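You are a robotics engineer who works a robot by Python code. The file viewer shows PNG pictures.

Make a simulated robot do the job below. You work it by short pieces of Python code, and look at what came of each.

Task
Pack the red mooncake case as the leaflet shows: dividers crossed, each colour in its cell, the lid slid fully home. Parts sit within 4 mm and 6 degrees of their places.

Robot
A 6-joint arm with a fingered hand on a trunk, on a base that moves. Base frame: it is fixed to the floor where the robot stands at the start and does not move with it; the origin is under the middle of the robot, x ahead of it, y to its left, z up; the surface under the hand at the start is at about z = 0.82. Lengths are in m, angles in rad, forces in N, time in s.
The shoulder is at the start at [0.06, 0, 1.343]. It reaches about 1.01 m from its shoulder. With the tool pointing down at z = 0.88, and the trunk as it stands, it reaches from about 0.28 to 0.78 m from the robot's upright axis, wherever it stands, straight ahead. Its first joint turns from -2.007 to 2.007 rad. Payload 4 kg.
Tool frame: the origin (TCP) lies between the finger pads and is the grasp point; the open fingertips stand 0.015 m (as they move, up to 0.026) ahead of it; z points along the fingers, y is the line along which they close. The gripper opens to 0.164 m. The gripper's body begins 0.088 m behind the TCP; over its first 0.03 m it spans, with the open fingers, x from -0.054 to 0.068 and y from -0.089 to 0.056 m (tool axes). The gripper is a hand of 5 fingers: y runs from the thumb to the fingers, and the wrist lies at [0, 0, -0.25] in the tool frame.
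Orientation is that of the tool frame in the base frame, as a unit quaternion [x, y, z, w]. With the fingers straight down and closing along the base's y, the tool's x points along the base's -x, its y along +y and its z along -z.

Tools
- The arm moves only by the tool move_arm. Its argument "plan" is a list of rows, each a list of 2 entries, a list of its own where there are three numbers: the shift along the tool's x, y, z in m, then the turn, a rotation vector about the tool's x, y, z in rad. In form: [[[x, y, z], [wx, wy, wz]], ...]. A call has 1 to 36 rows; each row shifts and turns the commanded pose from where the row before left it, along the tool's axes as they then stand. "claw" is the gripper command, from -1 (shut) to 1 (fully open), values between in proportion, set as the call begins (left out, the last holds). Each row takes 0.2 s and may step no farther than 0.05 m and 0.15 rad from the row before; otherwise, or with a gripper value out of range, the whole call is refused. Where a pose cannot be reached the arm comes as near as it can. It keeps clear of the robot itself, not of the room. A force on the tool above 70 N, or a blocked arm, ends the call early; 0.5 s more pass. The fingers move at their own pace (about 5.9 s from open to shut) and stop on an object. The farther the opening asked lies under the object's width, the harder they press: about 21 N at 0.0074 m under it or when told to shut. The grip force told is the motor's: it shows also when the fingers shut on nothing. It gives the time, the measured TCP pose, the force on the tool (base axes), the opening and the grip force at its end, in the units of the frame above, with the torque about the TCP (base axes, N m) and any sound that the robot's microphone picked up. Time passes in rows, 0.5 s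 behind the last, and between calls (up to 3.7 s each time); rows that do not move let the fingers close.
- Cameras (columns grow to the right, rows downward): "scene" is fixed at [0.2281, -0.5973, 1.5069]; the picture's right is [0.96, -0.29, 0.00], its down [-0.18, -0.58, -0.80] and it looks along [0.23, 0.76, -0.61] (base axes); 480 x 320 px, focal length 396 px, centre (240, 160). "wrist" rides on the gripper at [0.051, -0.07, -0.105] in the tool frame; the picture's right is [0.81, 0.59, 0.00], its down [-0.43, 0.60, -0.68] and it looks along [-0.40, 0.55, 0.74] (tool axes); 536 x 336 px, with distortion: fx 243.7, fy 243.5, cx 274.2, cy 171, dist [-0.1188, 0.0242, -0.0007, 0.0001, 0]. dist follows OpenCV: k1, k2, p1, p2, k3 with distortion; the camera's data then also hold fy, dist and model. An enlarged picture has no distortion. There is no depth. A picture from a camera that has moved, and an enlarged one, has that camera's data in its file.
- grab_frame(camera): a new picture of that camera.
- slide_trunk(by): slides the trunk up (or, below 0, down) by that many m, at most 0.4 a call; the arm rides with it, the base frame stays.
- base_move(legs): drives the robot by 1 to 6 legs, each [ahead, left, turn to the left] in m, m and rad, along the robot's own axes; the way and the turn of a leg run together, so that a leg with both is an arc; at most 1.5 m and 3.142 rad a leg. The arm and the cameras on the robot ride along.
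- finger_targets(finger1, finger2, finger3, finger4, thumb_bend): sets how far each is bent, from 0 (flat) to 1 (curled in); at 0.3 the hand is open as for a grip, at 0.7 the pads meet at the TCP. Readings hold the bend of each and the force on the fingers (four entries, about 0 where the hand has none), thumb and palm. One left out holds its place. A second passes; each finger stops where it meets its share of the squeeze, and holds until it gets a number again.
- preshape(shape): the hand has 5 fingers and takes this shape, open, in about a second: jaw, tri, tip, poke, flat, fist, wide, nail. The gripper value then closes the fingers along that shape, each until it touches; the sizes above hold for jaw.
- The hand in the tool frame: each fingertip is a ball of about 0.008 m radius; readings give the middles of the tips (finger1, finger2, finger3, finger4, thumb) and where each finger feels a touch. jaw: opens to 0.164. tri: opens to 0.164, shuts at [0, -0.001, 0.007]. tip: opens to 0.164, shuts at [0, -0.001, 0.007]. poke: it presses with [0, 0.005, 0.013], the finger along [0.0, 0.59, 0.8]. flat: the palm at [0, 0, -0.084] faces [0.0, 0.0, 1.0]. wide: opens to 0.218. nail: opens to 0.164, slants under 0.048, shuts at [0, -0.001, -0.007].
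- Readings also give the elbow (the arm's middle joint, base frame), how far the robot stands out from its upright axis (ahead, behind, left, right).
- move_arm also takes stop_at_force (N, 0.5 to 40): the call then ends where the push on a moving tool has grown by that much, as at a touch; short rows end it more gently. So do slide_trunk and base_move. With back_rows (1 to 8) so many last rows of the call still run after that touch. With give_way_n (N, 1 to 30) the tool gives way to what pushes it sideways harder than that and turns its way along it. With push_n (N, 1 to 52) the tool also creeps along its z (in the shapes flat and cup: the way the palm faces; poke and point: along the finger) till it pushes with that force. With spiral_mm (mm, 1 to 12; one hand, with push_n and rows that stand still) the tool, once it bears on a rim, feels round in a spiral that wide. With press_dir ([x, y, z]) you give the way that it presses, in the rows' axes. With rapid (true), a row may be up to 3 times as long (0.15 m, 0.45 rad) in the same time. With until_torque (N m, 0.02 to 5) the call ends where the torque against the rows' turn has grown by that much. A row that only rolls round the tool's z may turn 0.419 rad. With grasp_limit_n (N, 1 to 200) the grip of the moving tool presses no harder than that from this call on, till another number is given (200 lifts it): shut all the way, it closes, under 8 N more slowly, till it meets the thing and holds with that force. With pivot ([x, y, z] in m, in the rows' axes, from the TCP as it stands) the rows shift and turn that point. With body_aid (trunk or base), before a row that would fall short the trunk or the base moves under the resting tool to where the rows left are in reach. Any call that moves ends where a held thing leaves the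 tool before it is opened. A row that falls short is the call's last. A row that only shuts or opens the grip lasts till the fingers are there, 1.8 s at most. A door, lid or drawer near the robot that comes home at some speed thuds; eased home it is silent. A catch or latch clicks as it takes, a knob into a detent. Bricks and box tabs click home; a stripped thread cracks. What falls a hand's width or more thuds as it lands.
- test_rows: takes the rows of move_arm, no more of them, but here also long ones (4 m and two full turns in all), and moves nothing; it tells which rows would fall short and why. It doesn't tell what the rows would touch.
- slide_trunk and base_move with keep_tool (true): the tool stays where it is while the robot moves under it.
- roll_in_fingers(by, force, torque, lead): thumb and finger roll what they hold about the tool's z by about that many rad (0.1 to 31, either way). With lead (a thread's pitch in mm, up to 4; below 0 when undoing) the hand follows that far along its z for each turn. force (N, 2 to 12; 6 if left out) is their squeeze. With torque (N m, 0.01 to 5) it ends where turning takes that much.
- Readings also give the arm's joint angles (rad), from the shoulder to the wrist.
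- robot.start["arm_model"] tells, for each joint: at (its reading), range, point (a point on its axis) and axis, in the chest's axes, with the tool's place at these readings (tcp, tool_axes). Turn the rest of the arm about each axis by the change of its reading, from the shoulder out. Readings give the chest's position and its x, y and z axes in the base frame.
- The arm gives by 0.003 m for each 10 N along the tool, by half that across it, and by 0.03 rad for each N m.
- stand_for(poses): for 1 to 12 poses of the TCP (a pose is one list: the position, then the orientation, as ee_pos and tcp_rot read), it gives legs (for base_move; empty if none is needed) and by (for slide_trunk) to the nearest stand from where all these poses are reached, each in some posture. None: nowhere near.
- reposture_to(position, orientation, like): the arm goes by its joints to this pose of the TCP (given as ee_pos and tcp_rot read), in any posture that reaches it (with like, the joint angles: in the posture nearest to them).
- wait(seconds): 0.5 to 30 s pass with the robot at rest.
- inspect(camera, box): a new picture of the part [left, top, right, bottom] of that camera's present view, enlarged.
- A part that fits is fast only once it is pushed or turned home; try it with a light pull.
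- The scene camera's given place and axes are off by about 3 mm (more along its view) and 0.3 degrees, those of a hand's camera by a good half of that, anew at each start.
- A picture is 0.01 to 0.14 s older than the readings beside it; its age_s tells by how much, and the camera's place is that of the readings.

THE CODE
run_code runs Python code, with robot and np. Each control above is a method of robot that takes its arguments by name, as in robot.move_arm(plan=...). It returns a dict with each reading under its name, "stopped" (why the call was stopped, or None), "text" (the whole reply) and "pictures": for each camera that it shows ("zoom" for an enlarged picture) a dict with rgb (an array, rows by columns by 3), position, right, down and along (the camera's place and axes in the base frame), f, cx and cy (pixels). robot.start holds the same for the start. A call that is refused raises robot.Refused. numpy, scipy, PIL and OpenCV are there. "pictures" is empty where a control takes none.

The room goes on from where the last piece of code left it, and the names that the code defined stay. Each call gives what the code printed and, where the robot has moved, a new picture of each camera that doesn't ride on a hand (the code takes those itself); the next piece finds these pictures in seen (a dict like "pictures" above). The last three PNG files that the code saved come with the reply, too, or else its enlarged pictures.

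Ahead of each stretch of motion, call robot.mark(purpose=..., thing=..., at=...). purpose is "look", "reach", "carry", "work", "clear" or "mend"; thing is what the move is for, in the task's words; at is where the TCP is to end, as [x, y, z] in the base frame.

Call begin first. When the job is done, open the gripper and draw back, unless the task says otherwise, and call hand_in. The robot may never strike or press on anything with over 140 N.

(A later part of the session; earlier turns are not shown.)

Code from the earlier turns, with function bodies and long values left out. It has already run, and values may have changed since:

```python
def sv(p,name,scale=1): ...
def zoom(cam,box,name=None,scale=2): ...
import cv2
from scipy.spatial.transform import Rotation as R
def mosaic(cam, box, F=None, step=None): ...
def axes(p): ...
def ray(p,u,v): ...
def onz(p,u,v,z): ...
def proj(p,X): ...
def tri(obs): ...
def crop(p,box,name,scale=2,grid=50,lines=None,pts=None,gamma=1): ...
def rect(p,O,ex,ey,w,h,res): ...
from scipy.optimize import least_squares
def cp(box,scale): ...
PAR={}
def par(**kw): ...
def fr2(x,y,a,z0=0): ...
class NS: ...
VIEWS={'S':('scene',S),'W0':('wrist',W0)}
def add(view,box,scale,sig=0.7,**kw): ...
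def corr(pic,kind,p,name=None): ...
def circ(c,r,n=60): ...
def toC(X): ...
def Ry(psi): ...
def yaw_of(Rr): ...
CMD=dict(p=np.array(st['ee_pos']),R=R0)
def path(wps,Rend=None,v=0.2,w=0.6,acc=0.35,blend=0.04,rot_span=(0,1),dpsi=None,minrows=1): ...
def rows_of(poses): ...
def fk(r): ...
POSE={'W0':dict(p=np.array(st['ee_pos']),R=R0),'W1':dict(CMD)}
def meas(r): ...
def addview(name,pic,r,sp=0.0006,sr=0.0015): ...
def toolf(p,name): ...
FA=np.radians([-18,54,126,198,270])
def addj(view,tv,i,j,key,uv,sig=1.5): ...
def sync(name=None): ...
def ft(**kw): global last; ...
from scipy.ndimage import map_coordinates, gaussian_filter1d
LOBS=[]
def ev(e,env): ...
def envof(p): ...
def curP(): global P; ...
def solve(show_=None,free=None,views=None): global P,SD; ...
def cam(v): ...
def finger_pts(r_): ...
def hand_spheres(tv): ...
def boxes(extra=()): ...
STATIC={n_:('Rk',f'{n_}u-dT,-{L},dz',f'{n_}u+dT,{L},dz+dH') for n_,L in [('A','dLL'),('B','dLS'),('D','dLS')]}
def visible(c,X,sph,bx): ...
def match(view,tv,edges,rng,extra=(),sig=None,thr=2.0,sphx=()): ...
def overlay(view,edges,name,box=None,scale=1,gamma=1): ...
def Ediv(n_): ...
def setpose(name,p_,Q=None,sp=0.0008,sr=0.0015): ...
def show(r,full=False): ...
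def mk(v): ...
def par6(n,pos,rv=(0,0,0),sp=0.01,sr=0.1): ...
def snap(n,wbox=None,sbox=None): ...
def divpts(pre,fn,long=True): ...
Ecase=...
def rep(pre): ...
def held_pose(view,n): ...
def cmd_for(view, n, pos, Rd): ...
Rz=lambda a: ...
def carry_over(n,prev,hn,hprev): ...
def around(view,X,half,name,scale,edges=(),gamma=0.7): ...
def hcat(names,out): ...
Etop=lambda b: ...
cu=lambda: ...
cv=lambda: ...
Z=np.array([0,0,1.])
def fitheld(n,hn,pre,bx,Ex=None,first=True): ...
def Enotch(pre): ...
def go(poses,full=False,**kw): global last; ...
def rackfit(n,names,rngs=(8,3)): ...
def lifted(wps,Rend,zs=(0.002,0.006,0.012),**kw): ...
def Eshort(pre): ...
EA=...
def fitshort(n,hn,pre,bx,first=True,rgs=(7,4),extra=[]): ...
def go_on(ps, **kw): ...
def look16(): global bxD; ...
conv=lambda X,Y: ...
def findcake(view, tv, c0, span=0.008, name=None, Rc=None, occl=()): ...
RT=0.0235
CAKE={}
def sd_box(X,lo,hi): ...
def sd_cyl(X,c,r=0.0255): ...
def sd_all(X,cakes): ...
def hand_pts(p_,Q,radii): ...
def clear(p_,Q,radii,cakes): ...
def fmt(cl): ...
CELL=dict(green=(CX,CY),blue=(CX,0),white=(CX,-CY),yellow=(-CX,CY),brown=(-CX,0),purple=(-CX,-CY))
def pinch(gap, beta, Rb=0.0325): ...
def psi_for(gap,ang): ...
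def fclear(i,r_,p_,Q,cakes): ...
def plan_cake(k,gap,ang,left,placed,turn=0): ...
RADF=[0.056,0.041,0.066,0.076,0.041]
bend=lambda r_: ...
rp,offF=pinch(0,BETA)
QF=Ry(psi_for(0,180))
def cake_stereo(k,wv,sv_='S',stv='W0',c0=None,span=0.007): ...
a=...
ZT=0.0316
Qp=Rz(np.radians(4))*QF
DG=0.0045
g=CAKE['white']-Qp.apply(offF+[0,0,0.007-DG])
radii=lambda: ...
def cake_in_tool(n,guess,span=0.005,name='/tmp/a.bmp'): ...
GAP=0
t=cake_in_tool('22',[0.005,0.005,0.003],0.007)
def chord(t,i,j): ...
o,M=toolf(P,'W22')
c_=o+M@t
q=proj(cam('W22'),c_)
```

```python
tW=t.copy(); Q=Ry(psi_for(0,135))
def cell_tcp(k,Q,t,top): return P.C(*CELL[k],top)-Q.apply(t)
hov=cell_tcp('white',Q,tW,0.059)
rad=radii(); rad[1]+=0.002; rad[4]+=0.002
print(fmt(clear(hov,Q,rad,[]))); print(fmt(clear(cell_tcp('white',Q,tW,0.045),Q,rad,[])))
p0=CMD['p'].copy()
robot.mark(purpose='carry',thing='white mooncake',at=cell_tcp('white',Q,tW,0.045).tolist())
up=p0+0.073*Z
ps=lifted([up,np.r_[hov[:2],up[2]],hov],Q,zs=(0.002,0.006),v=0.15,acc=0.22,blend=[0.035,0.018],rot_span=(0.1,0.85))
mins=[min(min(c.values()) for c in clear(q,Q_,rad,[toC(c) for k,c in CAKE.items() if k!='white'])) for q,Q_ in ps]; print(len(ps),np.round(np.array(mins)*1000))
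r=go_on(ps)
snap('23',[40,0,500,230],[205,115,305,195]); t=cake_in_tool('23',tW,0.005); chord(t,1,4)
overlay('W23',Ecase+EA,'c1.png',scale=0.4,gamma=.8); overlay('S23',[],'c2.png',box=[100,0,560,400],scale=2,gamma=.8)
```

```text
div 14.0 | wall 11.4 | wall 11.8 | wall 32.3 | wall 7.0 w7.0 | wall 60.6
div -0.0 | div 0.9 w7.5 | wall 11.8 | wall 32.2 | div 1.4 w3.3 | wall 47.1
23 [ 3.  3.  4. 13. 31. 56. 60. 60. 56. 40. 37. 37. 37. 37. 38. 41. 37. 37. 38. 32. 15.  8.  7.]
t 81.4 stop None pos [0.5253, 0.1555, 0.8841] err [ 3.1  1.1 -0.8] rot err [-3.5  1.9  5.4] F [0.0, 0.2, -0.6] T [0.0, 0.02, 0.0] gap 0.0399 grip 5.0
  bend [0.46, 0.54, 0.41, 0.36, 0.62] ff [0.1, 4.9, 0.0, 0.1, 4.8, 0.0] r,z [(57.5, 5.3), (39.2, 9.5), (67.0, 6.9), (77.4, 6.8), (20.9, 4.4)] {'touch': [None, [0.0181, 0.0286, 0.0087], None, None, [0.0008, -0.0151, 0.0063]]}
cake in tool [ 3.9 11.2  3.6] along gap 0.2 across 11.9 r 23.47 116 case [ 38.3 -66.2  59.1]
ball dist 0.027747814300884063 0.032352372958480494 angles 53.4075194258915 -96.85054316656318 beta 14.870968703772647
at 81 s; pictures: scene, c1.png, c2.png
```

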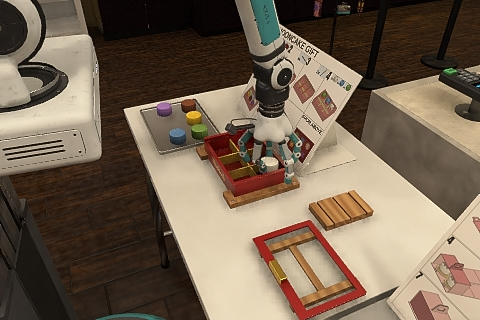

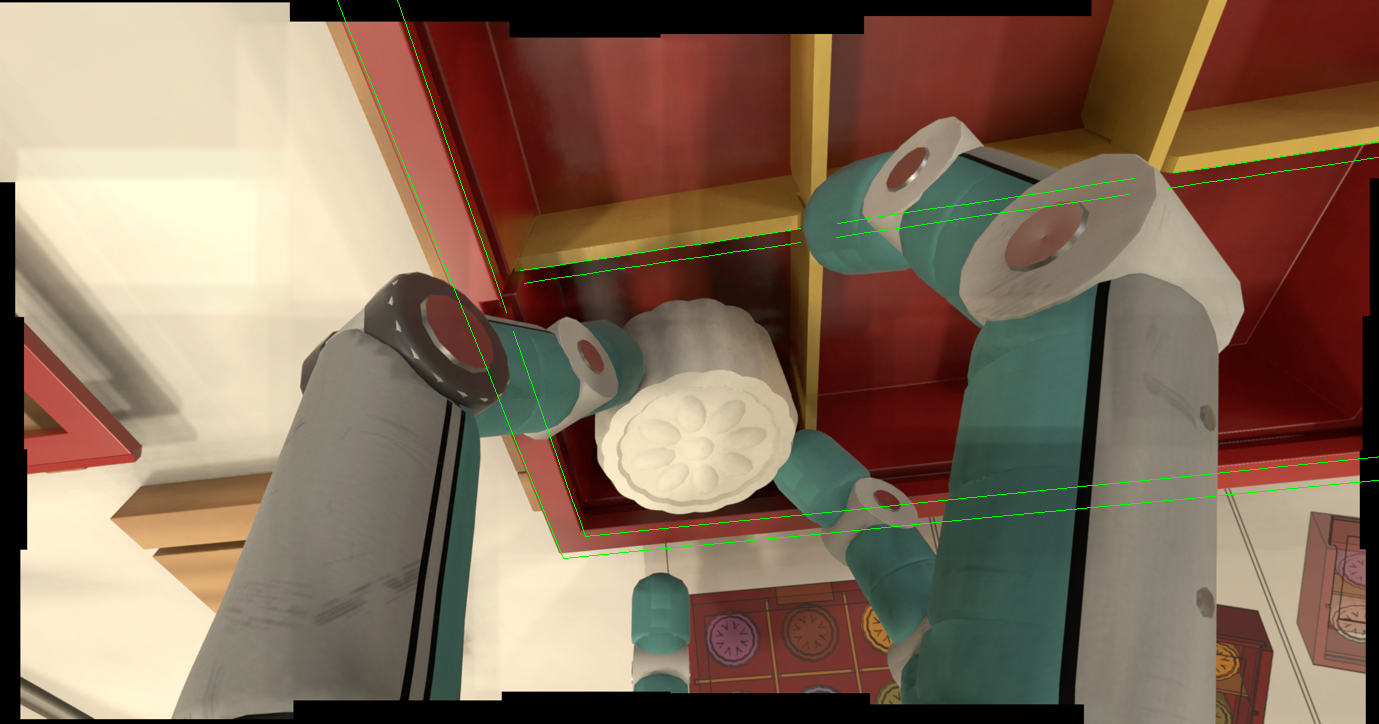

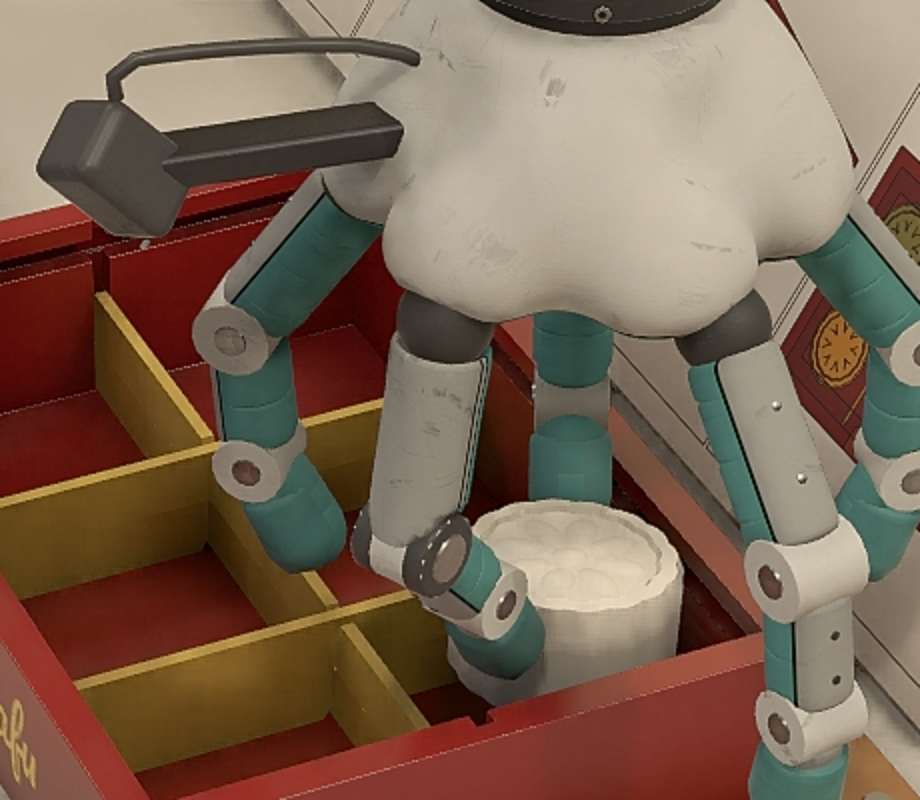

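```python
import inspect as _i
def cake_edges(view,tv,c0,Rc,occl=(),w=0.0016):
    c=cam(view); a=np.linspace(0,2*np.pi,192,endpoint=False); rs=np.arange(RT-w-.0006,RT+w+.0006,0.0001)
    D=Rc.apply(np.c_[np.cos(a),np.sin(a),0*a]); X=c0+D[:,None,:]*rs[None,:,None]; q=proj(c,X).astype(np.float32)
    im=cv2.remap(c['rgb'],q[...,0],q[...,1],cv2.INTER_CUBIC).astype(np.float32)
    g=np.linalg.norm(gaussian_filter1d(gaussian_filter1d(np.log(im+25),0.7,axis=0,mode='wrap'),2.5,axis=1,order=1),axis=2)[:,6:-6]; j=g.argmax(1)
    s1,s2=hand_spheres(tv); sph=[(q_,0.011) for q_,_ in s1]+(s2 if VIEWS[view][0]=='scene' else [])
    ok=visible(c,c0+D*RT+0.0005*Z,sph,boxes(occl))&(j>0)&(j<g.shape[1]-1)&(g.max(1)>0.008)&(im.sum(2).min(1)>3)
    return q[np.arange(192),j+6][ok]
def cake3d(n,c0,views=None,level=False,name='c1.png',Rc=None):
    views=views or ['W'+n,'S'+n]; x=np.r_[c0,0,0]
    for it in range(5):
        Rc=R.from_rotvec([x[3],x[4],0]); E={v:cake_edges(v,'W'+n,x[:3],Rc) for v in views}; RS_={}
        for v in views:
            c=cam(v); RS_[v]=(c['position'],np.c_[(E[v]-[c['cx'],c['cy']])/c['f'],np.ones(len(E[v]))]@axes(c))
        def res(y):
            nn=R.from_rotvec([y[3],y[4],0]).apply(Z); out=[]
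            for v in views:
                o,d=RS_[v]; X=o+d*(((y[:3]-o)@nn)/(d@nn))[:,None]; out.append((np.linalg.norm(X-y[:3],axis=1)-0.02345)/0.0004)
            return np.r_[np.concatenate(out),y[3:]/(0.0001 if level else 0.1),(y[2]-c0[2])/(1e-5 if len(views)==1 and level else .01)]
        x=least_squares(res,x,x_scale=1e-3,loss='soft_l1').x
    Rc=R.from_rotvec([x[3],x[4],0]); nn=Rc.apply(Z); com=x[:3]-0.014*nn
    print('top',np.round(toC(x[:3])*1000,1),'com',np.round(toC(com)*1000,1),'normal deg (case x,y)',np.round(np.degrees([nn@cu(),nn@cv()]),1),[len(E[v]) for v in views])
    fs=[]
    for v in views:
        c=dict(cam(v)); q=proj(c,com); h=c['f']*0.045/np.linalg.norm(com-c['position']); im=c['rgb'].copy()
        for e in E[v]: cv2.circle(im,(int(round(e[0])),int(round(e[1]))),int(h/150),(0,0,255),-1)
        c['rgb']=im; ls=[x[:3]+Rc.apply(circ([0,0,z_],0.02345)) for z_ in (-0.028,)]
        crop(c,[q[0]-h,q[1]-h,q[0]+h,q[1]+h],'/tmp/%s.bmp'%v,250/h,grid=0,lines=ls,pts=[x[:3]],gamma=.8); fs.append('/tmp/%s.bmp'%v)
    hcat(fs,name); return x[:3],com,nn
par6('gB',[0,P.dN,P.cf+P.dH],(0,0,-np.pi/2),sp=(.001,.001,.001),sr=(.02,.02,.05)); par6('gD',[0,-P.dN,P.cf+P.dH],(0,0,-np.pi/2),sp=(.001,.001,.001),sr=(.02,.02,.05))
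LOBS[:]=[o for o in LOBS if not o[1].startswith(('gB','gD'))]
for k in PAR:
    if k.startswith(('gB_','gD_')): setattr(P,k,PAR[k][0])
for n_ in 'BD': STATIC[n_]=divpts('g'+n_,f'G("g{n_}"',False)
curP(); EBD=[(f'g{n_}Lt{s}',f'g{n_}Rt{s}') for n_ in 'BD' for s in ('','2')]
add('W23',[0,0],0.4,sig=5,oBR=(560,552),iBR=(583,530))
def fithand(n,rgs=(16,8,4),E=None):
    for rg in rgs:
        match('W'+n,'W'+n,(Ecase if rg>10 else Ecase+EA) if E is None else E,rg,sphx=SPHX); solve(['W'+n+'_'] if rg==rgs[-1] else False,free=['W'+n+'_'],views=['W'+n])
o,M=toolf(P,'W23'); SPHX=[(o+M@(t+[0,0,.012]),0.033)]
setpose('W23',CMD['p'],sp=0.002); solve(False,free=['W23_'],views=['W23']); fithand('23')
match('W23','W23',EBD,8,sphx=SPHX); match('S23','W23',[e for e in EBD if '2' not in e[0]],3,sphx=SPHX); solve(['gB_','gD_'],free=['gB_','gD_'],views=['W23','S23'])
o,M=toolf(P,'W23'); top,com,nn=cake3d('23',o+M@t)
```

```text
W23_x=0.7(1.0) W23_y=1.6(0.3) W23_z=1.5(0.9) W23_rx=-0.0(1.0) W23_ry=-0.2(1.4) W23_rz=-0.8(0.8)
rms 0.72 0.27 10 [] []
gB_x=0.0(1.0) gB_y=34.1(0.8) gB_z=33.2(0.7) gB_rx=0.0(19.1) gB_ry=-0.5(19.1) gB_rz=-1568.8(21.5) gD_x=0.0(1.0) gD_y=-34.7(0.8) gD_z=33.6(0.7) gD_rx=0.1(19.3) gD_ry=-0.2(19.3) gD_rz=-1569.7(20.9)
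rms 0.72 0.33 14 [] []
top [ 39.7 -64.9  60.2] com [ 39.3 -65.3  46.2] normal deg (case x,y) [1.6 1.4] [131, 82]
at 81 s; pictures: c1.png
```

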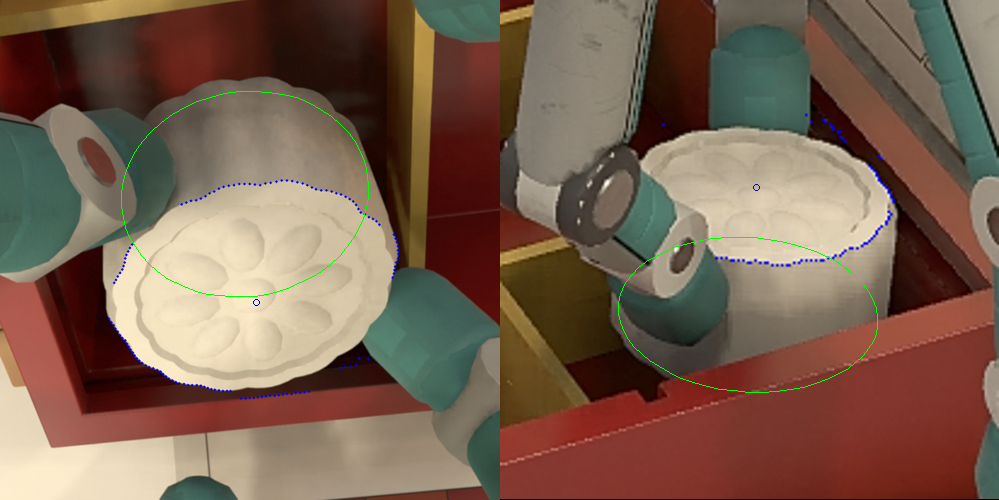

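```python
def cake_edges(view,c,c0,Rc,sph,bx,w):
    a=np.linspace(0,2*np.pi,128,endpoint=False); rs=np.arange(RT-w-.0006,RT+w+.0006,0.0001)
    D=Rc.apply(np.c_[np.cos(a),np.sin(a),0*a]); X=c0+D[:,None,:]*rs[None,:,None]; q=proj(c,X).astype(np.float32)
    im=cv2.remap(c['rgb'],q[...,0],q[...,1],cv2.INTER_CUBIC).astype(np.float32)
    g=np.linalg.norm(gaussian_filter1d(np.log(im+25),2.5,axis=1,order=1),axis=2)[:,6:-6]
    # the inner side must have the top face's colour
    qc=proj(c,c0+D*0.012).astype(np.float32); col=np.median(cv2.remap(c['rgb'],qc[None,:,0],qc[None,:,1],1)[0],0)
    sim=np.exp(-.5*(np.linalg.norm(np.log(im[:,:-12]+25)-np.log(col+25),axis=2)/0.45)**2); g=g*sim; j=g.argmax(1)
    ok=visible(c,c0+D*RT+0.0005*Z,sph,bx)&(j>0)&(j<g.shape[1]-1)&(g.max(1)>0.006)&(im.sum(2).min(1)>3)
    return q[np.arange(128),j+6][ok],g.max(1)[ok]
def cake3d(n,c0,views=None,name='c1.png',starts=None):
    views=views or ['W'+n,'S'+n]; cams={v:cam(v) for v in views}; s1,s2=hand_spheres('W'+n); bx=boxes(); sols=[]
    sph={v:[(q_,0.011) for q_,_ in s1]+(s2 if VIEWS[v][0]=='scene' else []) for v in views}
    for st_ in starts or [(a,b) for a in (-.12,0,.12) for b in (-.12,0,.12)]:
        x=np.r_[c0,st_]
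        for w_ in (.003,.0025,.002,.0015,.0012):
            Rc=R.from_rotvec([x[3],x[4],0]); EG={v:cake_edges(v,cams[v],x[:3],Rc,sph[v],bx,w_) for v in views}; RS_={}
            for v in views:
                c=cams[v]; e=EG[v][0]; RS_[v]=(c['position'],np.c_[(e-[c['cx'],c['cy']])/c['f'],np.ones(len(e))]@axes(c))
            def res(y):
                nn=R.from_rotvec([y[3],y[4],0]).apply(Z); out=[]
                for v in views:
                    o,d=RS_[v]; X=o+d*(((y[:3]-o)@nn)/(d@nn))[:,None]; out.append((np.linalg.norm(X-y[:3],axis=1)-0.02345)/0.0004)
                return np.r_[np.concatenate(out),y[3:]/0.1,(y[2]-c0[2])/.01]
            so=least_squares(res,x,x_scale=1e-3,loss='cauchy',f_scale=1.5); x=so.x
        G=np.concatenate([EG[v][1] for v in views]); sols.append((float((np.sqrt(np.minimum(G,.06))*(np.abs(so.fun[:-3])<2)).sum()),x,EG))
    sols.sort(key=lambda s:-s[0]); _,x,EG=sols[0]
    Rc=R.from_rotvec([x[3],x[4],0]); nn=Rc.apply(Z); com=x[:3]-0.014*nn
    print('top',np.round(toC(x[:3])*1000,1),'com',np.round(toC(com)*1000,1),'normal deg (case x,y)',np.round(np.degrees([nn@cu(),nn@cv()]),1),[len(EG[v][0]) for v in views],[round(s[0],1) for s in sols[:4]])
    fs=[]
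    for v in views:
        c=dict(cams[v]); q=proj(c,com); h=c['f']*0.045/np.linalg.norm(com-c['position']); im=c['rgb'].copy()
        for e in EG[v][0]: cv2.circle(im,(int(round(e[0])),int(round(e[1]))),int(h/150),(0,0,255),-1)
        c['rgb']=im; ls=[x[:3]+Rc.apply(circ([0,0,z_],0.02345)) for z_ in (-0.028,)]
        crop(c,[q[0]-h,q[1]-h,q[0]+h,q[1]+h],'/tmp/%s.bmp'%v,250/h,grid=0,lines=ls,pts=[x[:3]],gamma=.8); fs.append('/tmp/%s.bmp'%v)
    hcat(fs,name); return x[:3],com,nn
top,com,nn=cake3d('23',o+M@t)
```

```text
top [ 39.7 -65.6  59. ] com [ 38.6 -66.8  45.1] normal deg (case x,y) [4.2 5. ] [101, 71] [39.5, 39.5, 39.5, 39.5]
at 81 s; pictures: c1.png
```

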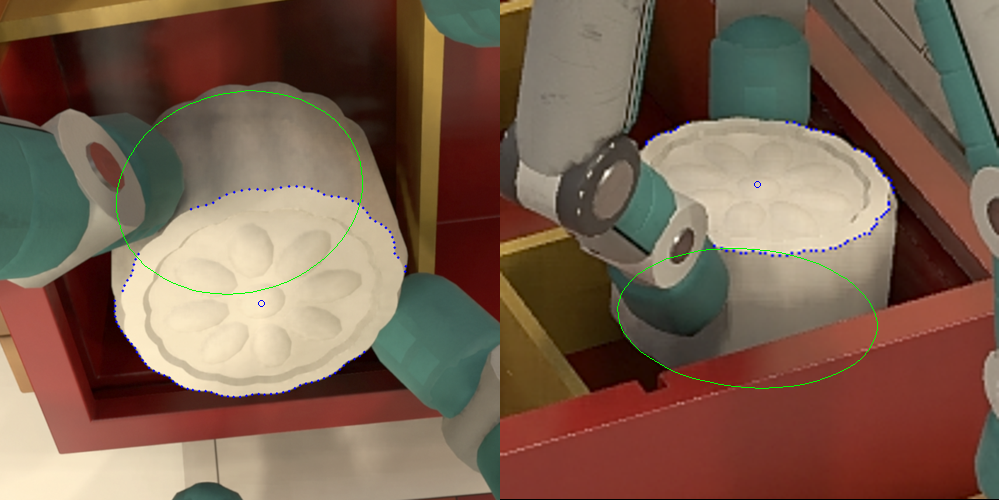

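```python
def true_radii(n,top,nn,idx):
    o,M=toolf(P,'W'+n); rad=radii(); c=M.T@(top-0.004*nn-o)
    for i in idx:
        e=np.array([np.cos(FA[i]),np.sin(FA[i])]); b=e@c[:2]; rad[i]=b+np.sqrt(0.032**2-c[:2]@c[:2]+b*b)
    return rad
def place_pose(n,k,top,nn,h,level=1.0,bias=(0,0)):
    # pose with the cake's bottom centre h over the floor, at the cell's middle
    o,M=toolf(P,'W'+n); dR=R.from_rotvec(np.cross(nn,Z)*level); bot=top-0.028*nn
    new=P.C(CELL[k][0]+bias[0],CELL[k][1]+bias[1],P.cf+h)+dR.apply(o-bot); c=POSE['W'+n]['cmd']
    return c['p']+new-o,dR*c['R'],new,dR*R.from_matrix(M)
rad=true_radii('23',top,nn,(1,4)); print(np.round(rad,4))
for nm,a_,b_ in [('j3',(591,356),(507,604)),('j2',(459,333),(452,558))]:
    oo,d=ray(cam('W23'),*cp([0,0],.4)(*a_)); ot=M.T@(oo-o); dt=M.T@d; print(nm,ot+dt*(0.0085-ot[0])/dt[0])
print(finger_pts(rad[4]))
for lv in (0,.5,1):
    for h in (.009,.011):
        _,_,q,Q_=place_pose('23','white',top,nn,h,lv); r2=list(rad); r2[1]+=.002; r2[4]+=.002
        print(lv,h,fmt(clear(q,Q_,r2,[])))
```

```text
[0.0575 0.0422 0.067  0.0774 0.021 ]
j3 [ 0.0085 -0.0327 -0.0155]
j2 [ 0.0085 -0.0545 -0.0395]
[array([ 0.045 , -0.0885]), array([ 0.054 , -0.0408]), array([ 0.0325, -0.0148]), array([0.021, 0.007])]
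0 0.009 div -1.0 | div -1.1 w6.8 | wall 9.8 | wall 32.0 | div 1.4 w4.6 | wall 46.3
0 0.011 div 1.0 | div 0.9 w7.8 | wall 9.8 | wall 32.0 | div 3.0 w5.2 | wall 48.3
0.5 0.009 div -1.3 | div 0.8 | wall 8.8 | cake 29.6 | div -0.6 w1.6 | wall 44.2
0.5 0.011 div 0.7 | div 2.8 | wall 8.8 | cake 31.6 | div 1.0 w2.7 | wall 46.1
1 0.009 div -1.6 | div 2.7 | wall 7.8 w7.8 | cake 26.2 | div -2.4 w-1.2 | wall 41.9
1 0.011 div 0.4 | div 4.7 | wall 7.8 w7.8 | cake 28.2 | div -1.0 w-0.3 | wall 43.9
at 81 s; pictures: none, as the robot has not moved
```

```python
tp,tR,q,Q_=place_pose('23','white',top,nn,0.009,0.4,(0.0005,0.0005))
ps=path([tp+0.008*Z,tp],tR,v=0.018,w=0.15,acc=0.04,blend=0.003,rot_span=(0,.6))
r=go(ps,stop_at_force=2.0); print(CMD['p']-tp)
snap('24',[170,70,380,215],[225,125,305,178]); o,M=toolf(P,'W23'); tt=M.T@(top-o)
curP()
for k in ['x','y','z','rx','ry','rz']: setattr(P,'W24_'+k,getattr(P,'W23_'+k))
curP(); o,M=toolf(P,'W24'); SPHX=[(o+M@(tt+[0,0,.012]),0.033)]; fithand('24',(12,6,4),Ecase+EA+EBD); o,M=toolf(P,'W24')
top,com,nn=cake3d('24',o+M@tt)
```

```text
t 83.9 stop stopped in row 8: the force on the tool changed by as much as was asked; the commanded pose now lies on the row's line, as far along as the tool got pos [0.5212, 0.1524, 0.8702] err [ 2.2  0.2 -0.1] rot err [1.4 1.5 1. ] F [2.4, 1.9, 3.6] T [-0.01, 0.08, 0.01] gap 0.0399 grip 4.3
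  bend [0.46, 0.57, 0.41, 0.36, 0.62] ff [0.0, 2.8, 0.1, 0.0, 7.0, 0.1] r,z [(57.1, 7.5), (33.6, 8.6), (67.0, 6.9), (77.4, 6.8), (28.0, 7.5)] {'touch': [None, [0.0156, 0.023, 0.0088], None, None, [0.0027, -0.0278, 0.0116]]}
[0.     0.     0.0023]
W24_x=2.8(0.2) W24_y=1.9(0.2) W24_z=-0.4(0.2) W24_rx=-0.2(1.4) W24_ry=-0.0(1.4) W24_rz=0.3(1.3)
rms  0.74 12 [] []
top [ 32.4 -70.6  43.4] com [ 32.  -70.   29.5] normal deg (case x,y) [ 1.8 -2.5] [105, 40] [32.4, 29.2, 28.2, 26.3]
at 84 s; pictures: scene, c1.png
```

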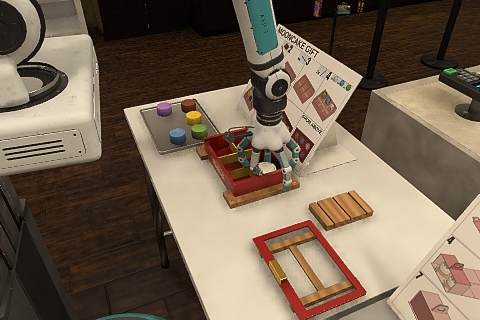

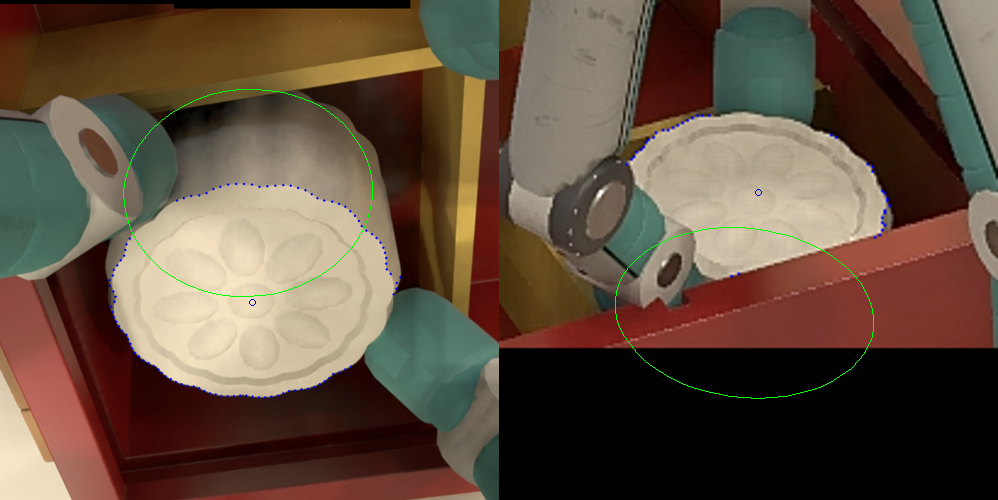

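```python
def look_cake(n,prev,tt,wbox=[150,40,420,240],sbox=[205,115,305,195],name='c1.png'):
    global SPHX
    snap(n,wbox,sbox); setpose('W'+n,CMD['p'],sp=0.002); curP()
    for k in ['x','y','z']: setattr(P,'W'+n+'_'+k,getattr(P,'W'+prev+'_'+k))
    curP(); t_=cake_in_tool(n,tt,0.007); o,M=toolf(P,'W'+n); SPHX=[(o+M@(t_+[0,0,.012]),0.033)]
    fithand(n,(20,10,5),Ecase+EA+EBD); o,M=toolf(P,'W'+n)
    top,com,nn=cake3d(n,o+M@t_,name=name); return top,com,nn,M.T@(top-o)
tt=M.T@(top-o)
r=go(path([CMD['p']+0.003*cu()+0.001*cv()+0.001*Z],v=0.02,acc=0.08))
top,com,nn,tt=look_cake('25','24',tt)
```

```text
t 85.2 stop None pos [0.5227, 0.1543, 0.8704] err [ 0.9  0.8 -0.9] rot err [-2.1  3.4  2.8] F [1.0, 0.3, -0.2] T [-0.01, 0.02, 0.02] gap 0.04 grip 2.0
  bend [0.46, 0.57, 0.41, 0.36, 0.61] ff [0.1, 2.0, 0.0, 0.0, 2.1, 0.1] r,z [(57.1, 7.5), (33.6, 8.6), (67.0, 6.9), (77.4, 6.8), (28.9, 6.4)] {'touch': [None, [0.0158, 0.0235, 0.0089], None, None, [0.0008, -0.0211, 0.0072]]}
cake in tool [5.8 0.1 1.6] along gap 5.5 across 1.9 r 23.76 131 case [ 30.2 -68.8  47.2]
W25_x=3.7(0.3) W25_y=1.1(0.2) W25_z=-3.0(0.2) W25_rx=-0.1(1.4) W25_ry=-0.9(1.5) W25_rz=-0.5(1.2)
rms  0.5 10 [] []
top [ 33.5 -70.1  44.5] com [ 32.2 -69.6  30.6] normal deg (case x,y) [ 5.4 -2.1] [95, 48] [30.6, 29.2, 28.6, 27.0]
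at 85 s; pictures: scene, c1.png
```

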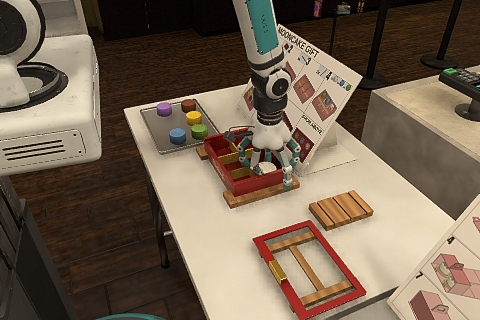

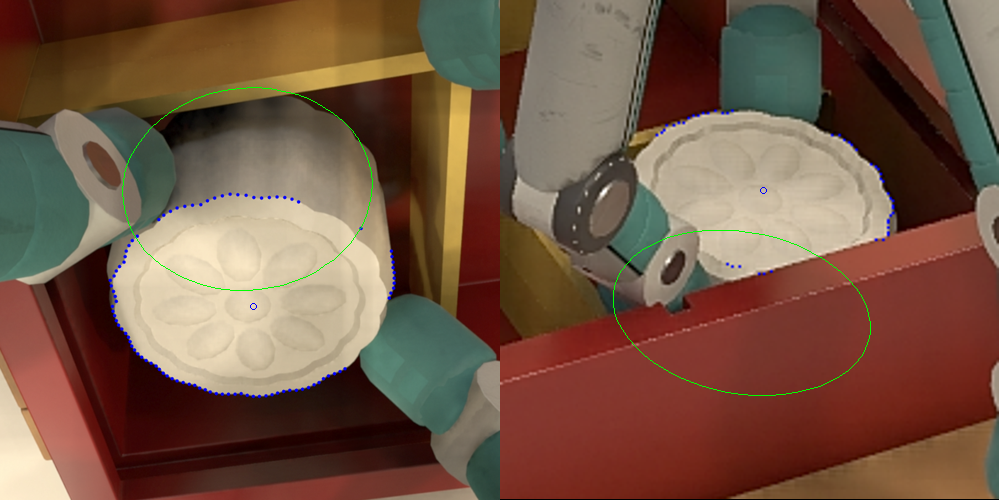

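```python
snap('25',[40,0,500,230],[205,115,305,195]); setpose('W25',CMD['p'],sp=0.002); PAR['W25_z']=(0,.001)
LOBS[:]=[o for o in LOBS if o[0]!='W25']
P.W25_x,P.W25_y,P.W25_z=.0015,.0015,0; curP()
overlay('W25',Ecase+EA+EBD,'c1.png',scale=0.4,gamma=.8)
```

```text
at 85 s; pictures: c1.png
```

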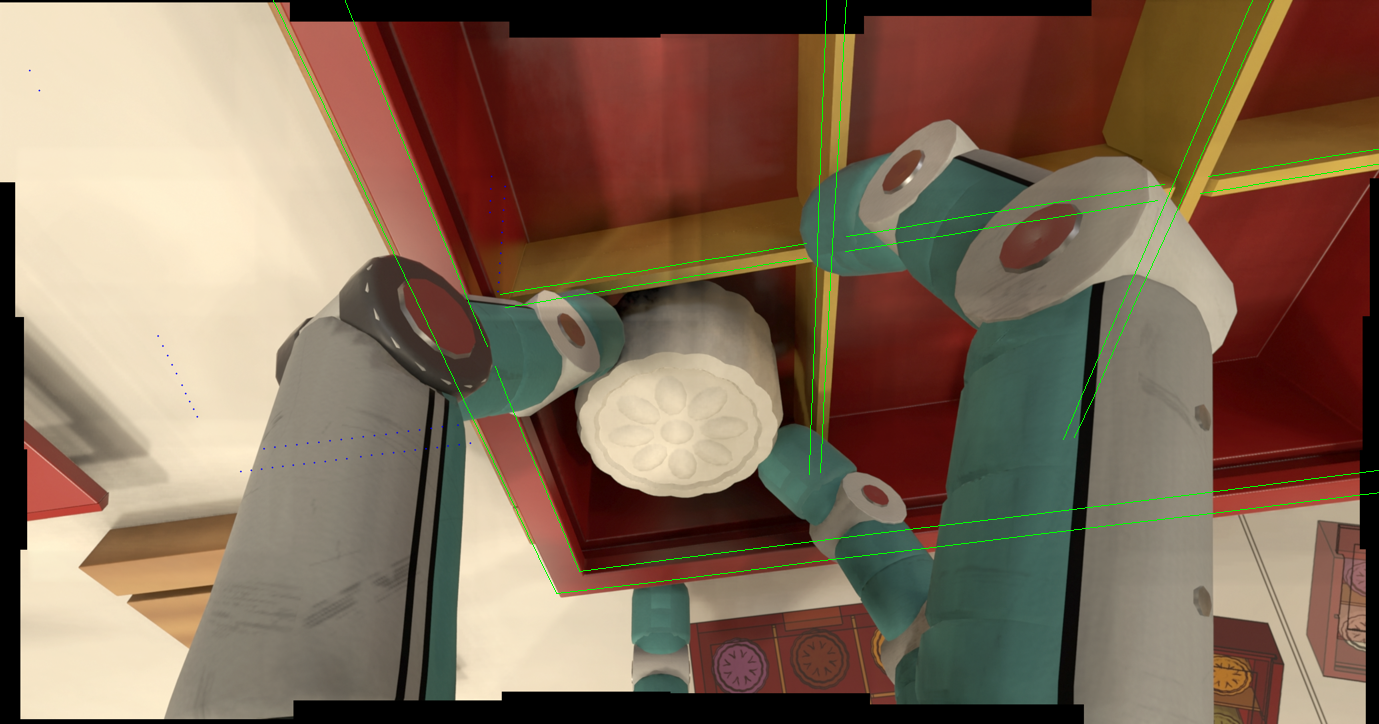

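```python
_hs=hand_spheres
def hand_spheres(tv):
    a,b=_hs(tv); return [(q,0.012) for q,_ in a],b
add('W25',[0,0],0.4,sig=4,oBR=(560,597),iBR=(582,574))
solve(False,free=['W25_'],views=['W25']); fithand('25',(10,6),Ecase+EA)
for rg in (12,6):
    match('W25','W25',Ecase+EA+EBD,rg,sphx=SPHX); match('S25','W25',[e for e in EBD if '2' not in e[0]]+EA[1::2],4,sphx=SPHX)
    solve(['gB_','gD_','gA_','W25_'] if rg==6 else False,free=['gB_','gD_','gA_','W25_'],views=['W25','S25'])
print([(o[1],o[2]) for o in LOBS if o[0]=='W25'][::2])
o,M=toolf(P,'W25'); top,com,nn=cake3d('25',o+M@tt,name='c2.png')
overlay('W25',Ecase+EA+EBD,'c1.png',scale=0.3,gamma=.8)
```

```text
W25_x=1.3(0.1) W25_y=0.7(0.2) W25_z=-0.9(0.2) W25_rx=-0.5(0.9) W25_ry=0.7(1.4) W25_rz=-0.9(0.7)
rms 0.35 0.7 18 [] []
gB_x=0.0(1.0) gB_y=34.6(0.8) gB_z=33.9(0.6) gB_rx=0.0(19.1) gB_ry=0.1(19.1) gB_rz=-1571.0(21.6) gD_x=0.0(1.0) gD_y=-33.6(0.3) gD_z=33.0(0.6) gD_rx=7.2(17.2) gD_ry=-5.2(17.0) gD_rz=-1575.3(4.0) gA_x=-0.7(0.8) gA_y=-0.0(1.0) gA_z=32.9(1.5) gA_rx=2.0(14.1) gA_ry=-10.5(27.9) gA_rz=0.5(6.5) W25_x=0.2(0.4) W25_y=0.7(0.2) W25_z=-0.2(0.3) W25_rx=-0.1(0.9) W25_ry=0.2(1.3) W25_rz=-0.7(0.8)
rms 0.34 0.51 28 [] []
[('oBL', 'oBR'), ('oBR', 'oFR'), ('iBL', 'iBR'), ('iFR', 'C(-sw,-cL+cw,cH)'), ('sR2', 'iBR'), ('gALt', 'gANLlt'), ('gALt2', 'gANLlt2'), ('gANRrt', 'gARt'), ('gANRrt2', 'gARt2'), ('gDLt', 'gDRt'), ('gDLt2', 'gDRt2')]
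top [ 32.5 -71.2  44.2] com [ 31.6 -70.   30.3] normal deg (case x,y) [ 3.7 -5. ] [105, 58] [38.9, 38.9, 38.9, 38.9]
at 85 s; pictures: c2.png, c1.png
```

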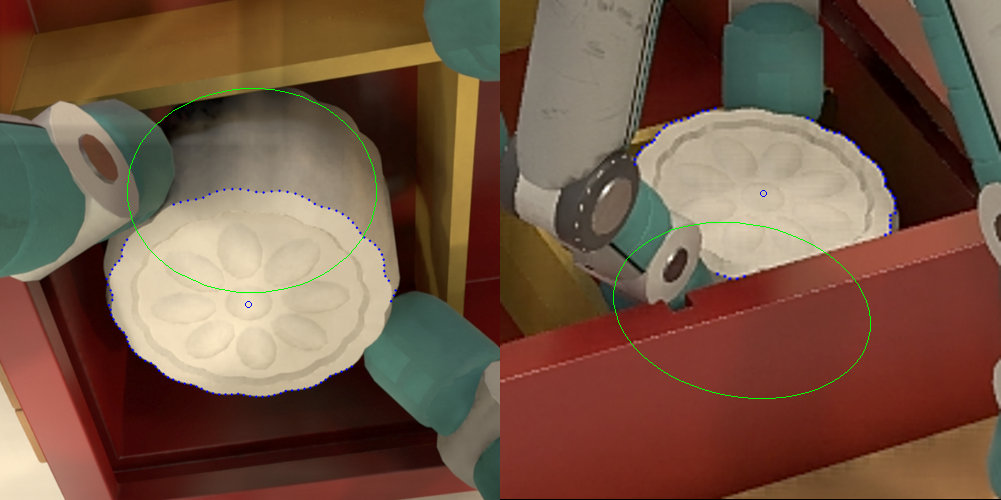

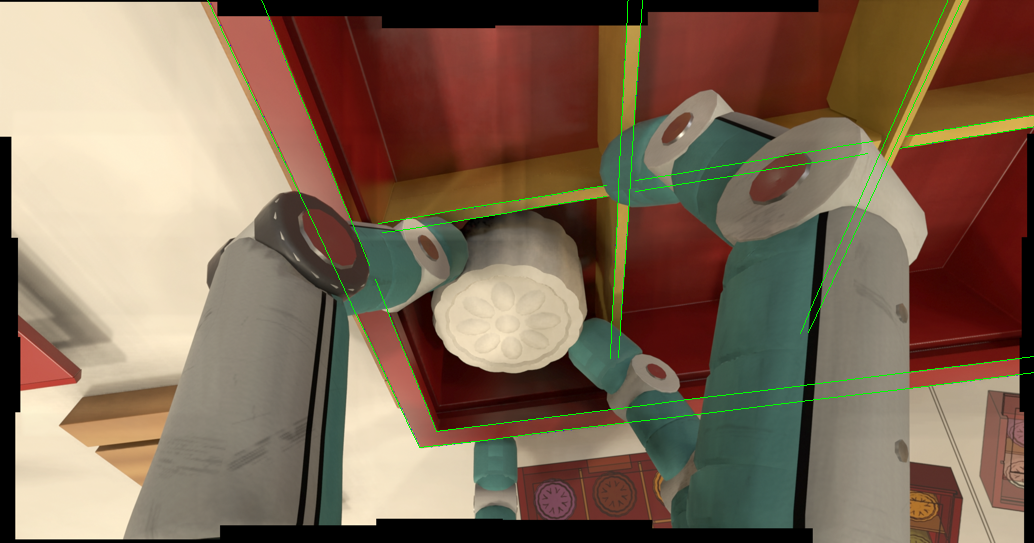

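```python
tt=M.T@(top-o)
def look_cake(n,prev,tt,wbox=[40,0,500,230],sbox=[205,115,305,195],name='c1.png',rgs=(20,10,5)):
    global SPHX
    snap(n,wbox,sbox); setpose('W'+n,CMD['p'],sp=0.002); PAR['W'+n+'_z']=(0,.001); curP()
    e=0.5*(meas(last)[0]-CMD['p'])
    for k,d in zip('xyz',e): setattr(P,'W'+n+'_'+k,0.5*getattr(P,'W'+prev+'_'+k)+d)
    curP(); t_=cake_in_tool(n,tt,0.007); o,M=toolf(P,'W'+n); SPHX=[(o+M@(t_+[0,0,.012]),0.031)]
    fithand(n,rgs,Ecase+EA+EBD); o,M=toolf(P,'W'+n)
    top,com,nn=cake3d(n,o+M@t_,name='/tmp/k.bmp'); overlay('W'+n,Ecase+EA+EBD,'/tmp/o.bmp',scale=0.275,gamma=.8); hcat(['/tmp/k.bmp','/tmp/o.bmp'],name)
    return top,com,nn,M.T@(top-o)
r=go(path([CMD['p']+0.0037*cu()+0.0003*cv()-0.0005*Z],v=0.02,acc=0.08))
top,com,nn,tt=look_cake('26','25',tt)
land=toC(top-0.024*nn)[:2]-CELL['white']; print('landing error',land*1000)
if np.linalg.norm(land)<0.002:
    robot.mark(purpose='clear',thing='white mooncake',at=(CMD['p']+0.05*Z).tolist())
    ft(finger2=0.545,thumb_bend=0.585)
    top,com,nn,_=look_cake('27','26',tt+[0,0,0.010],name='c2.png'); print('error',(toC(com)[:2]-CELL['white'])*1000)
```

```text
t 86.1 stop None pos [0.5259, 0.1545, 0.87] err [ 0.4  0.2 -0.8] rot err [-2.1  3.4  2.8] F [0.3, 0.1, -0.1] T [0.0, 0.02, -0.02] gap 0.0391 grip 4.2
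  bend [0.46, 0.55, 0.41, 0.36, 0.61] ff [0.0, 4.1, 0.0, 0.1, 4.2, 0.0] r,z [(57.1, 7.5), (37.6, 9.8), (67.0, 6.9), (77.4, 6.8), (23.3, 5.4)] {'touch': [None, [0.0163, 0.0248, 0.0088], None, None, [0.0009, -0.0181, 0.0062]]}
cake in tool [2.8 7.5 0.8] along gap 0.3 across 8.0 r 23.93 101 case [ 38.9 -69.1  47.9]
W26_x=-0.2(0.2) W26_y=0.1(0.2) W26_z=-1.2(0.1) W26_rx=0.9(1.1) W26_ry=-8.1(1.5) W26_rz=0.6(0.6)
rms  1.33 22 [] []
top [ 38.7 -69.3  45.8] com [ 37.1 -69.   31.9] normal deg (case x,y) [ 6.6 -1.2] [100, 76] [40.9, 40.9, 40.4, 40.4]
landing error [1.2616 0.3767]
t 87.4 stop None pos [0.5259, 0.1544, 0.8701] err [ 0.4  0.1 -0.7] rot err [-2.1  3.4  2.8] F [-0.07, -0.03, -0.09] T [0.01, 0.01, 0.03] gap 0.0415 grip 0.1
  bend [0.46, 0.54, 0.41, 0.36, 0.58] ff [0.1, 0.0, 0.0, 0.0, 0.1, 0.1] r,z [(57.9, 6.6), (41.3, 7.0), (67.0, 6.9), (77.4, 6.8), (31.4, 7.1)] {}
cake in tool [ 9.1  1.5 14.7] along gap 8.2 across 4.2 r 23.4 171 case [ 30.7 -66.   33.4]
W27_x=-0.2(0.2) W27_y=0.0(0.2) W27_z=-1.1(0.1) W27_rx=1.1(1.1) W27_ry=-8.2(1.5) W27_rz=0.1(0.6)
rms  1.31 22 [] []
top [ 31.8 -65.9  33.9] com [ 31.7 -66.   19.9] normal deg (case x,y) [0.4 0.4] [117, 47] [39.6, 39.6, 39.6, 39.6]
error [-2.9689  3.1868]
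at 87 s; pictures: scene, c1.png, c2.png
```

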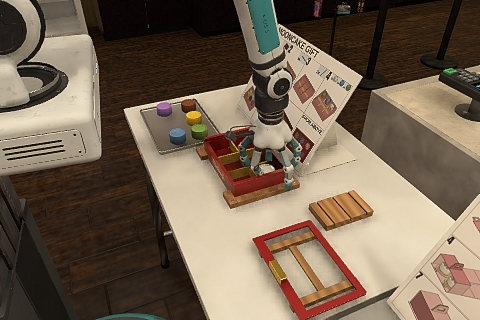

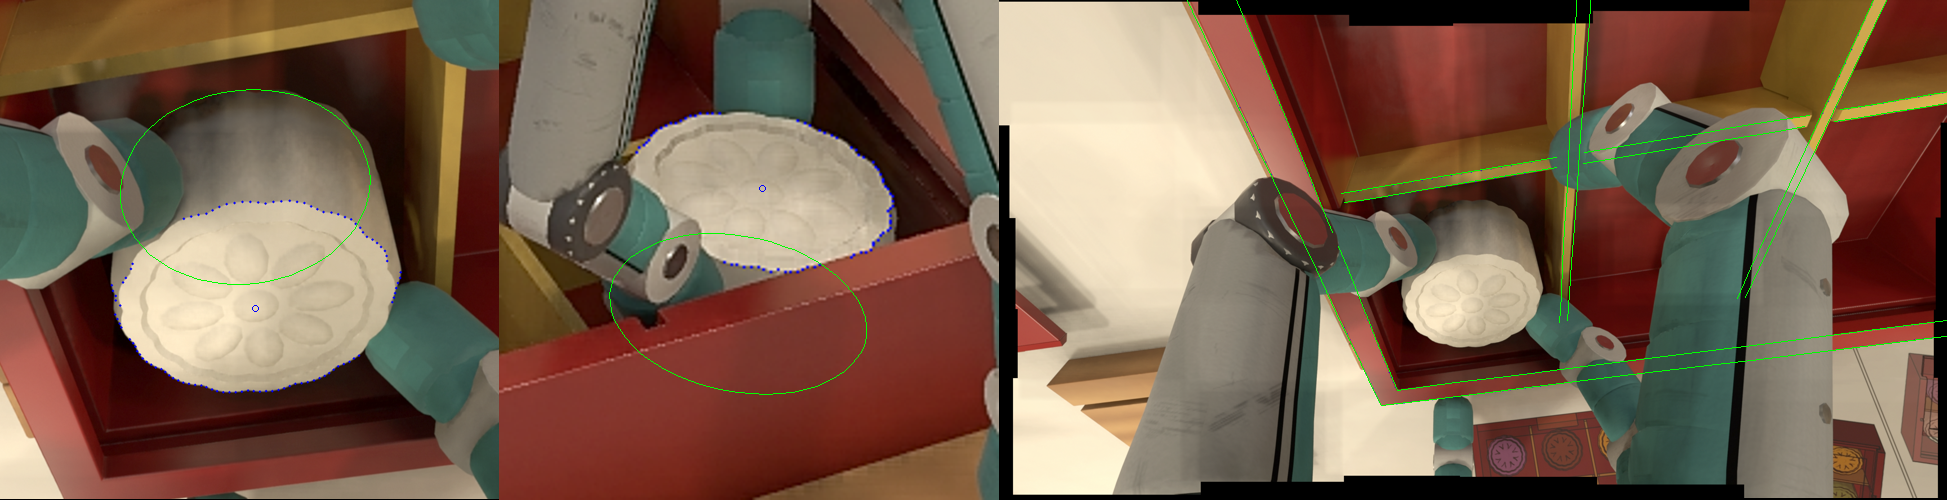

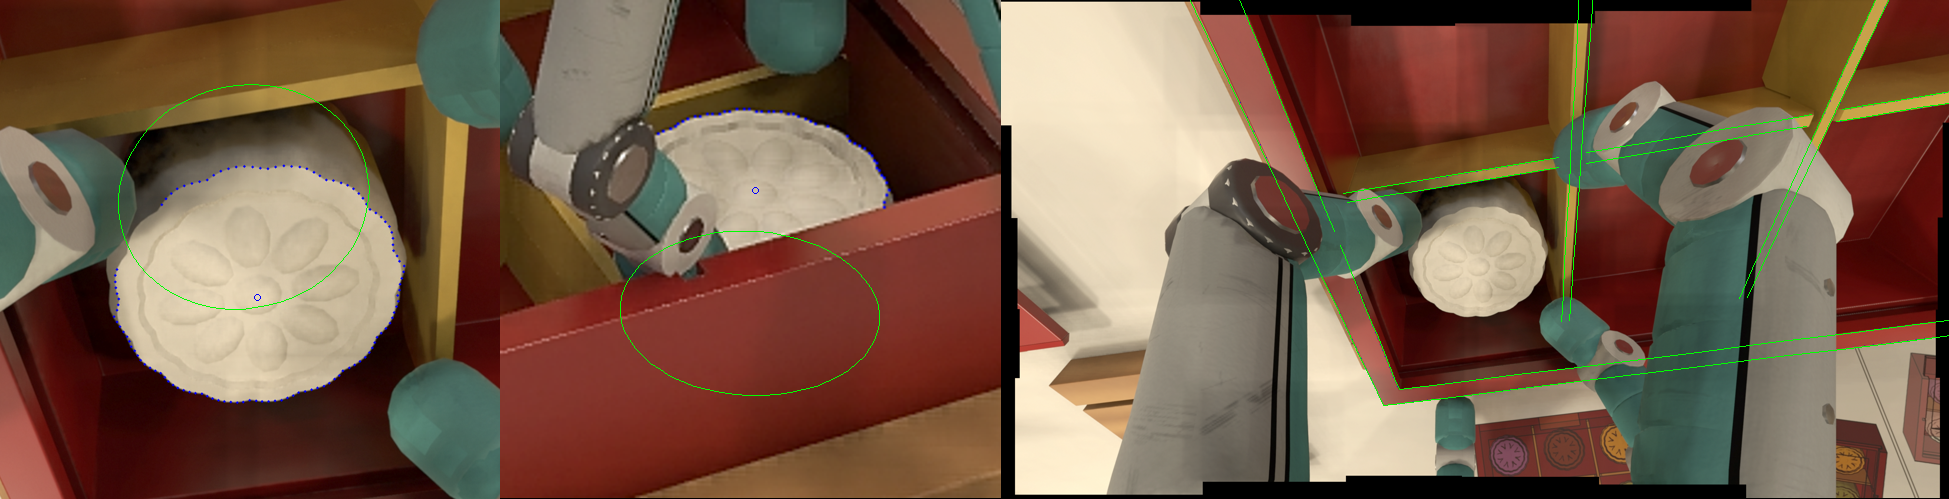

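```python
def nudge_plan(n,k,top,gap,r_gap,tilt,yaw=0):
    o,M=toolf(P,'W'+n); c=toC(top); tg=np.array(CELL[k]); u=(tg-c[:2]); u/=np.linalg.norm(u)
    dg=np.sign(u)/np.sqrt(2); ax=np.cross(-(dg[0]*cu()+dg[1]*cv()),-Z)
    dR=R.from_rotvec(ax*tilt)*Rz(yaw); Q=dR*R.from_matrix(M); tip=np.array([r_gap*np.cos(FA[gap]),r_gap*np.sin(FA[gap]),0.007])
    s=c[:2]-dg*0.0328; e=tg-dg*0.0322
    wp=[np.r_[s,0.0435],np.r_[s,0.0385],np.r_[s+(e-s)*.5,0.037],np.r_[e,0.0365]]
    return [P.C(*w_)-Q.apply(tip) for w_ in wp],Q,dR,POSE['W'+n]['cmd']['p']-o
rad=radii()
for rg in (0.0579,0.05,0.044):
    for tl_ in (0.12,0.18,0.25):
        wp,Q,dR,dc=nudge_plan('27','white',top,0,rg,tl_); rad[0]=rg
        print(rg,tl_,np.round((wp[0]+dc-CMD['p'])*1000),fmt(clear(wp[-1],Q,rad,[toC(top)])))
```

```text
0.0579 0.12 [15. -6.  9.] cake -4.5 | wall -12.3 w-12.3 | leaf 9.2 | cake 40.8 | wall -9.9 w-9.9 | wall 46.4
0.0579 0.18 [14. -5. 12.] cake -4.5 | wall -11.5 w-11.5 | leaf 13.0 | wall 43.5 | wall -8.8 w-8.8 | wall 49.9
0.0579 0.25 [13. -4. 16.] cake -4.5 | wall -10.6 w-10.6 | leaf 17.8 | wall 43.2 | wall -7.6 w-7.6 | wall 53.7
0.05 0.12 [ 9. -1.  8.] cake -4.5 | wall -7.7 w-7.7 | leaf 13.6 | wall 38.7 | wall -5.3 w-5.3 | wall 46.7
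0.05 0.18 [ 8. -1. 11.] cake -4.5 | wall -6.6 w-6.6 | leaf 17.2 | wall 38.0 | wall -4.1 w-4.1 | wall 50.0
0.05 0.25 [ 7.  0. 14.] cake -4.5 | wall -5.5 w-5.5 | leaf 21.6 | wall 37.5 | wall -2.8 w-2.8 | wall 53.5
0.044 0.12 [4. 3. 7.] cake -4.5 | wall -3.7 w-3.7 | leaf 17.0 | wall 34.5 | wall -1.6 w-1.6 | wall 47.1
0.044 0.18 [ 4.  3. 10.] cake -4.5 | wall -2.6 w-2.6 | leaf 20.4 | wall 33.8 | wall -0.2 w-0.2 | wall 50.2
0.044 0.25 [ 3.  4. 13.] cake -4.5 | wall -1.5 w-1.5 | wall 23.1 | wall 33.2 | wall 1.1 w1.1 | wall 53.5
at 87 s; pictures: none, as the robot has not moved
```

```python
rad0=radii(); out=[]
for rg in (0.05,0.044,0.040,0.036):
    for tl_ in (0.15,0.2,0.25,0.3):
        for r2,rt in ((0.0413,0.0314),(0.032,0.026),(0.025,0.02)):
            wp,Q,dR,dc=nudge_plan('27','white',top,0,rg,tl_); rad=[rg,r2,rad0[2],rad0[3],rt]
            cl=clear(wp[-1],Q,rad,[np.r_[CELL['white'],.034]]); m=min(min(c.values()) for c in cl[1:]); out.append((m,rg,tl_,r2,fmt(cl),np.round((wp[0]+dc-CMD['p'])*1000)))
for o_ in sorted(out,key=lambda t:-t[0])[:14]: print(round(o_[0]*1000,1),*o_[1:])
```

```text
4.8 0.044 0.3 0.025 cake -0.8 | cake 6.3 w6.6 | wall 23.6 | wall 33.3 | cake 4.8 w7.5 | wall 55.7 [ 2.  4. 15.]
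3.7 0.04 0.3 0.025 cake -0.8 | cake 5.1 | wall 20.7 | wall 30.4 | cake 3.7 | wall 55.8 [-1.  7. 14.]
3.4 0.044 0.3 0.032 cake -0.8 | wall 3.4 w3.4 | wall 23.6 | wall 33.3 | cake 4.0 w4.6 | wall 55.7 [ 2.  4. 15.]
3.0 0.044 0.25 0.025 cake -0.8 | cake 4.6 w5.8 | wall 23.1 | wall 33.2 | cake 3.0 w6.5 | wall 53.5 [ 3.  4. 13.]
2.8 0.04 0.3 0.032 cake -0.8 | cake 5.8 w6.1 | wall 20.7 | wall 30.4 | cake 2.8 w7.1 | wall 55.8 [-1.  7. 14.]
2.6 0.05 0.3 0.025 cake -0.8 | wall 2.6 w2.6 | leaf 24.9 | wall 37.7 | wall 3.7 w3.7 | wall 55.8 [ 7.  1. 17.]
2.5 0.036 0.3 0.025 cake -0.8 | cake 4.0 | wall 17.7 | wall 27.5 | cake 2.5 | wall 55.9 [-4.  9. 13.]
2.3 0.044 0.25 0.032 cake -0.8 | wall 2.7 w2.7 | wall 23.1 | wall 33.2 | cake 2.3 w3.7 | wall 53.5 [ 3.  4. 13.]
2.2 0.036 0.3 0.0413 cake -0.8 | div 3.4 w4.6 | wall 17.7 | wall 27.5 | cake 2.2 w7.0 | wall 55.9 [-4.  9. 13.]
2.0 0.04 0.25 0.025 cake -0.8 | cake 3.6 | wall 20.2 | wall 30.4 | cake 2.0 | wall 53.7 [-0.  6. 12.]
1.9 0.04 0.3 0.0413 cake -0.8 | wall 1.9 w1.9 | wall 20.7 | wall 30.4 | cake 3.0 w4.5 | wall 55.8 [-1.  7. 14.]
1.8 0.05 0.25 0.025 cake -0.8 | wall 1.8 w1.8 | leaf 21.6 | wall 37.5 | wall 2.7 w2.7 | wall 53.5 [ 7.  0. 14.]
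1.7 0.036 0.3 0.032 cake -0.8 | cake 5.0 | wall 17.7 | wall 27.5 | cake 1.7 | wall 55.9 [-4.  9. 13.]
1.3 0.04 0.25 0.032 cake -0.8 | cake 4.5 w5.3 | wall 20.2 | wall 30.4 | cake 1.3 w6.2 | wall 53.7 [-0.  6. 12.]
at 87 s; pictures: none, as the robot has not moved
```

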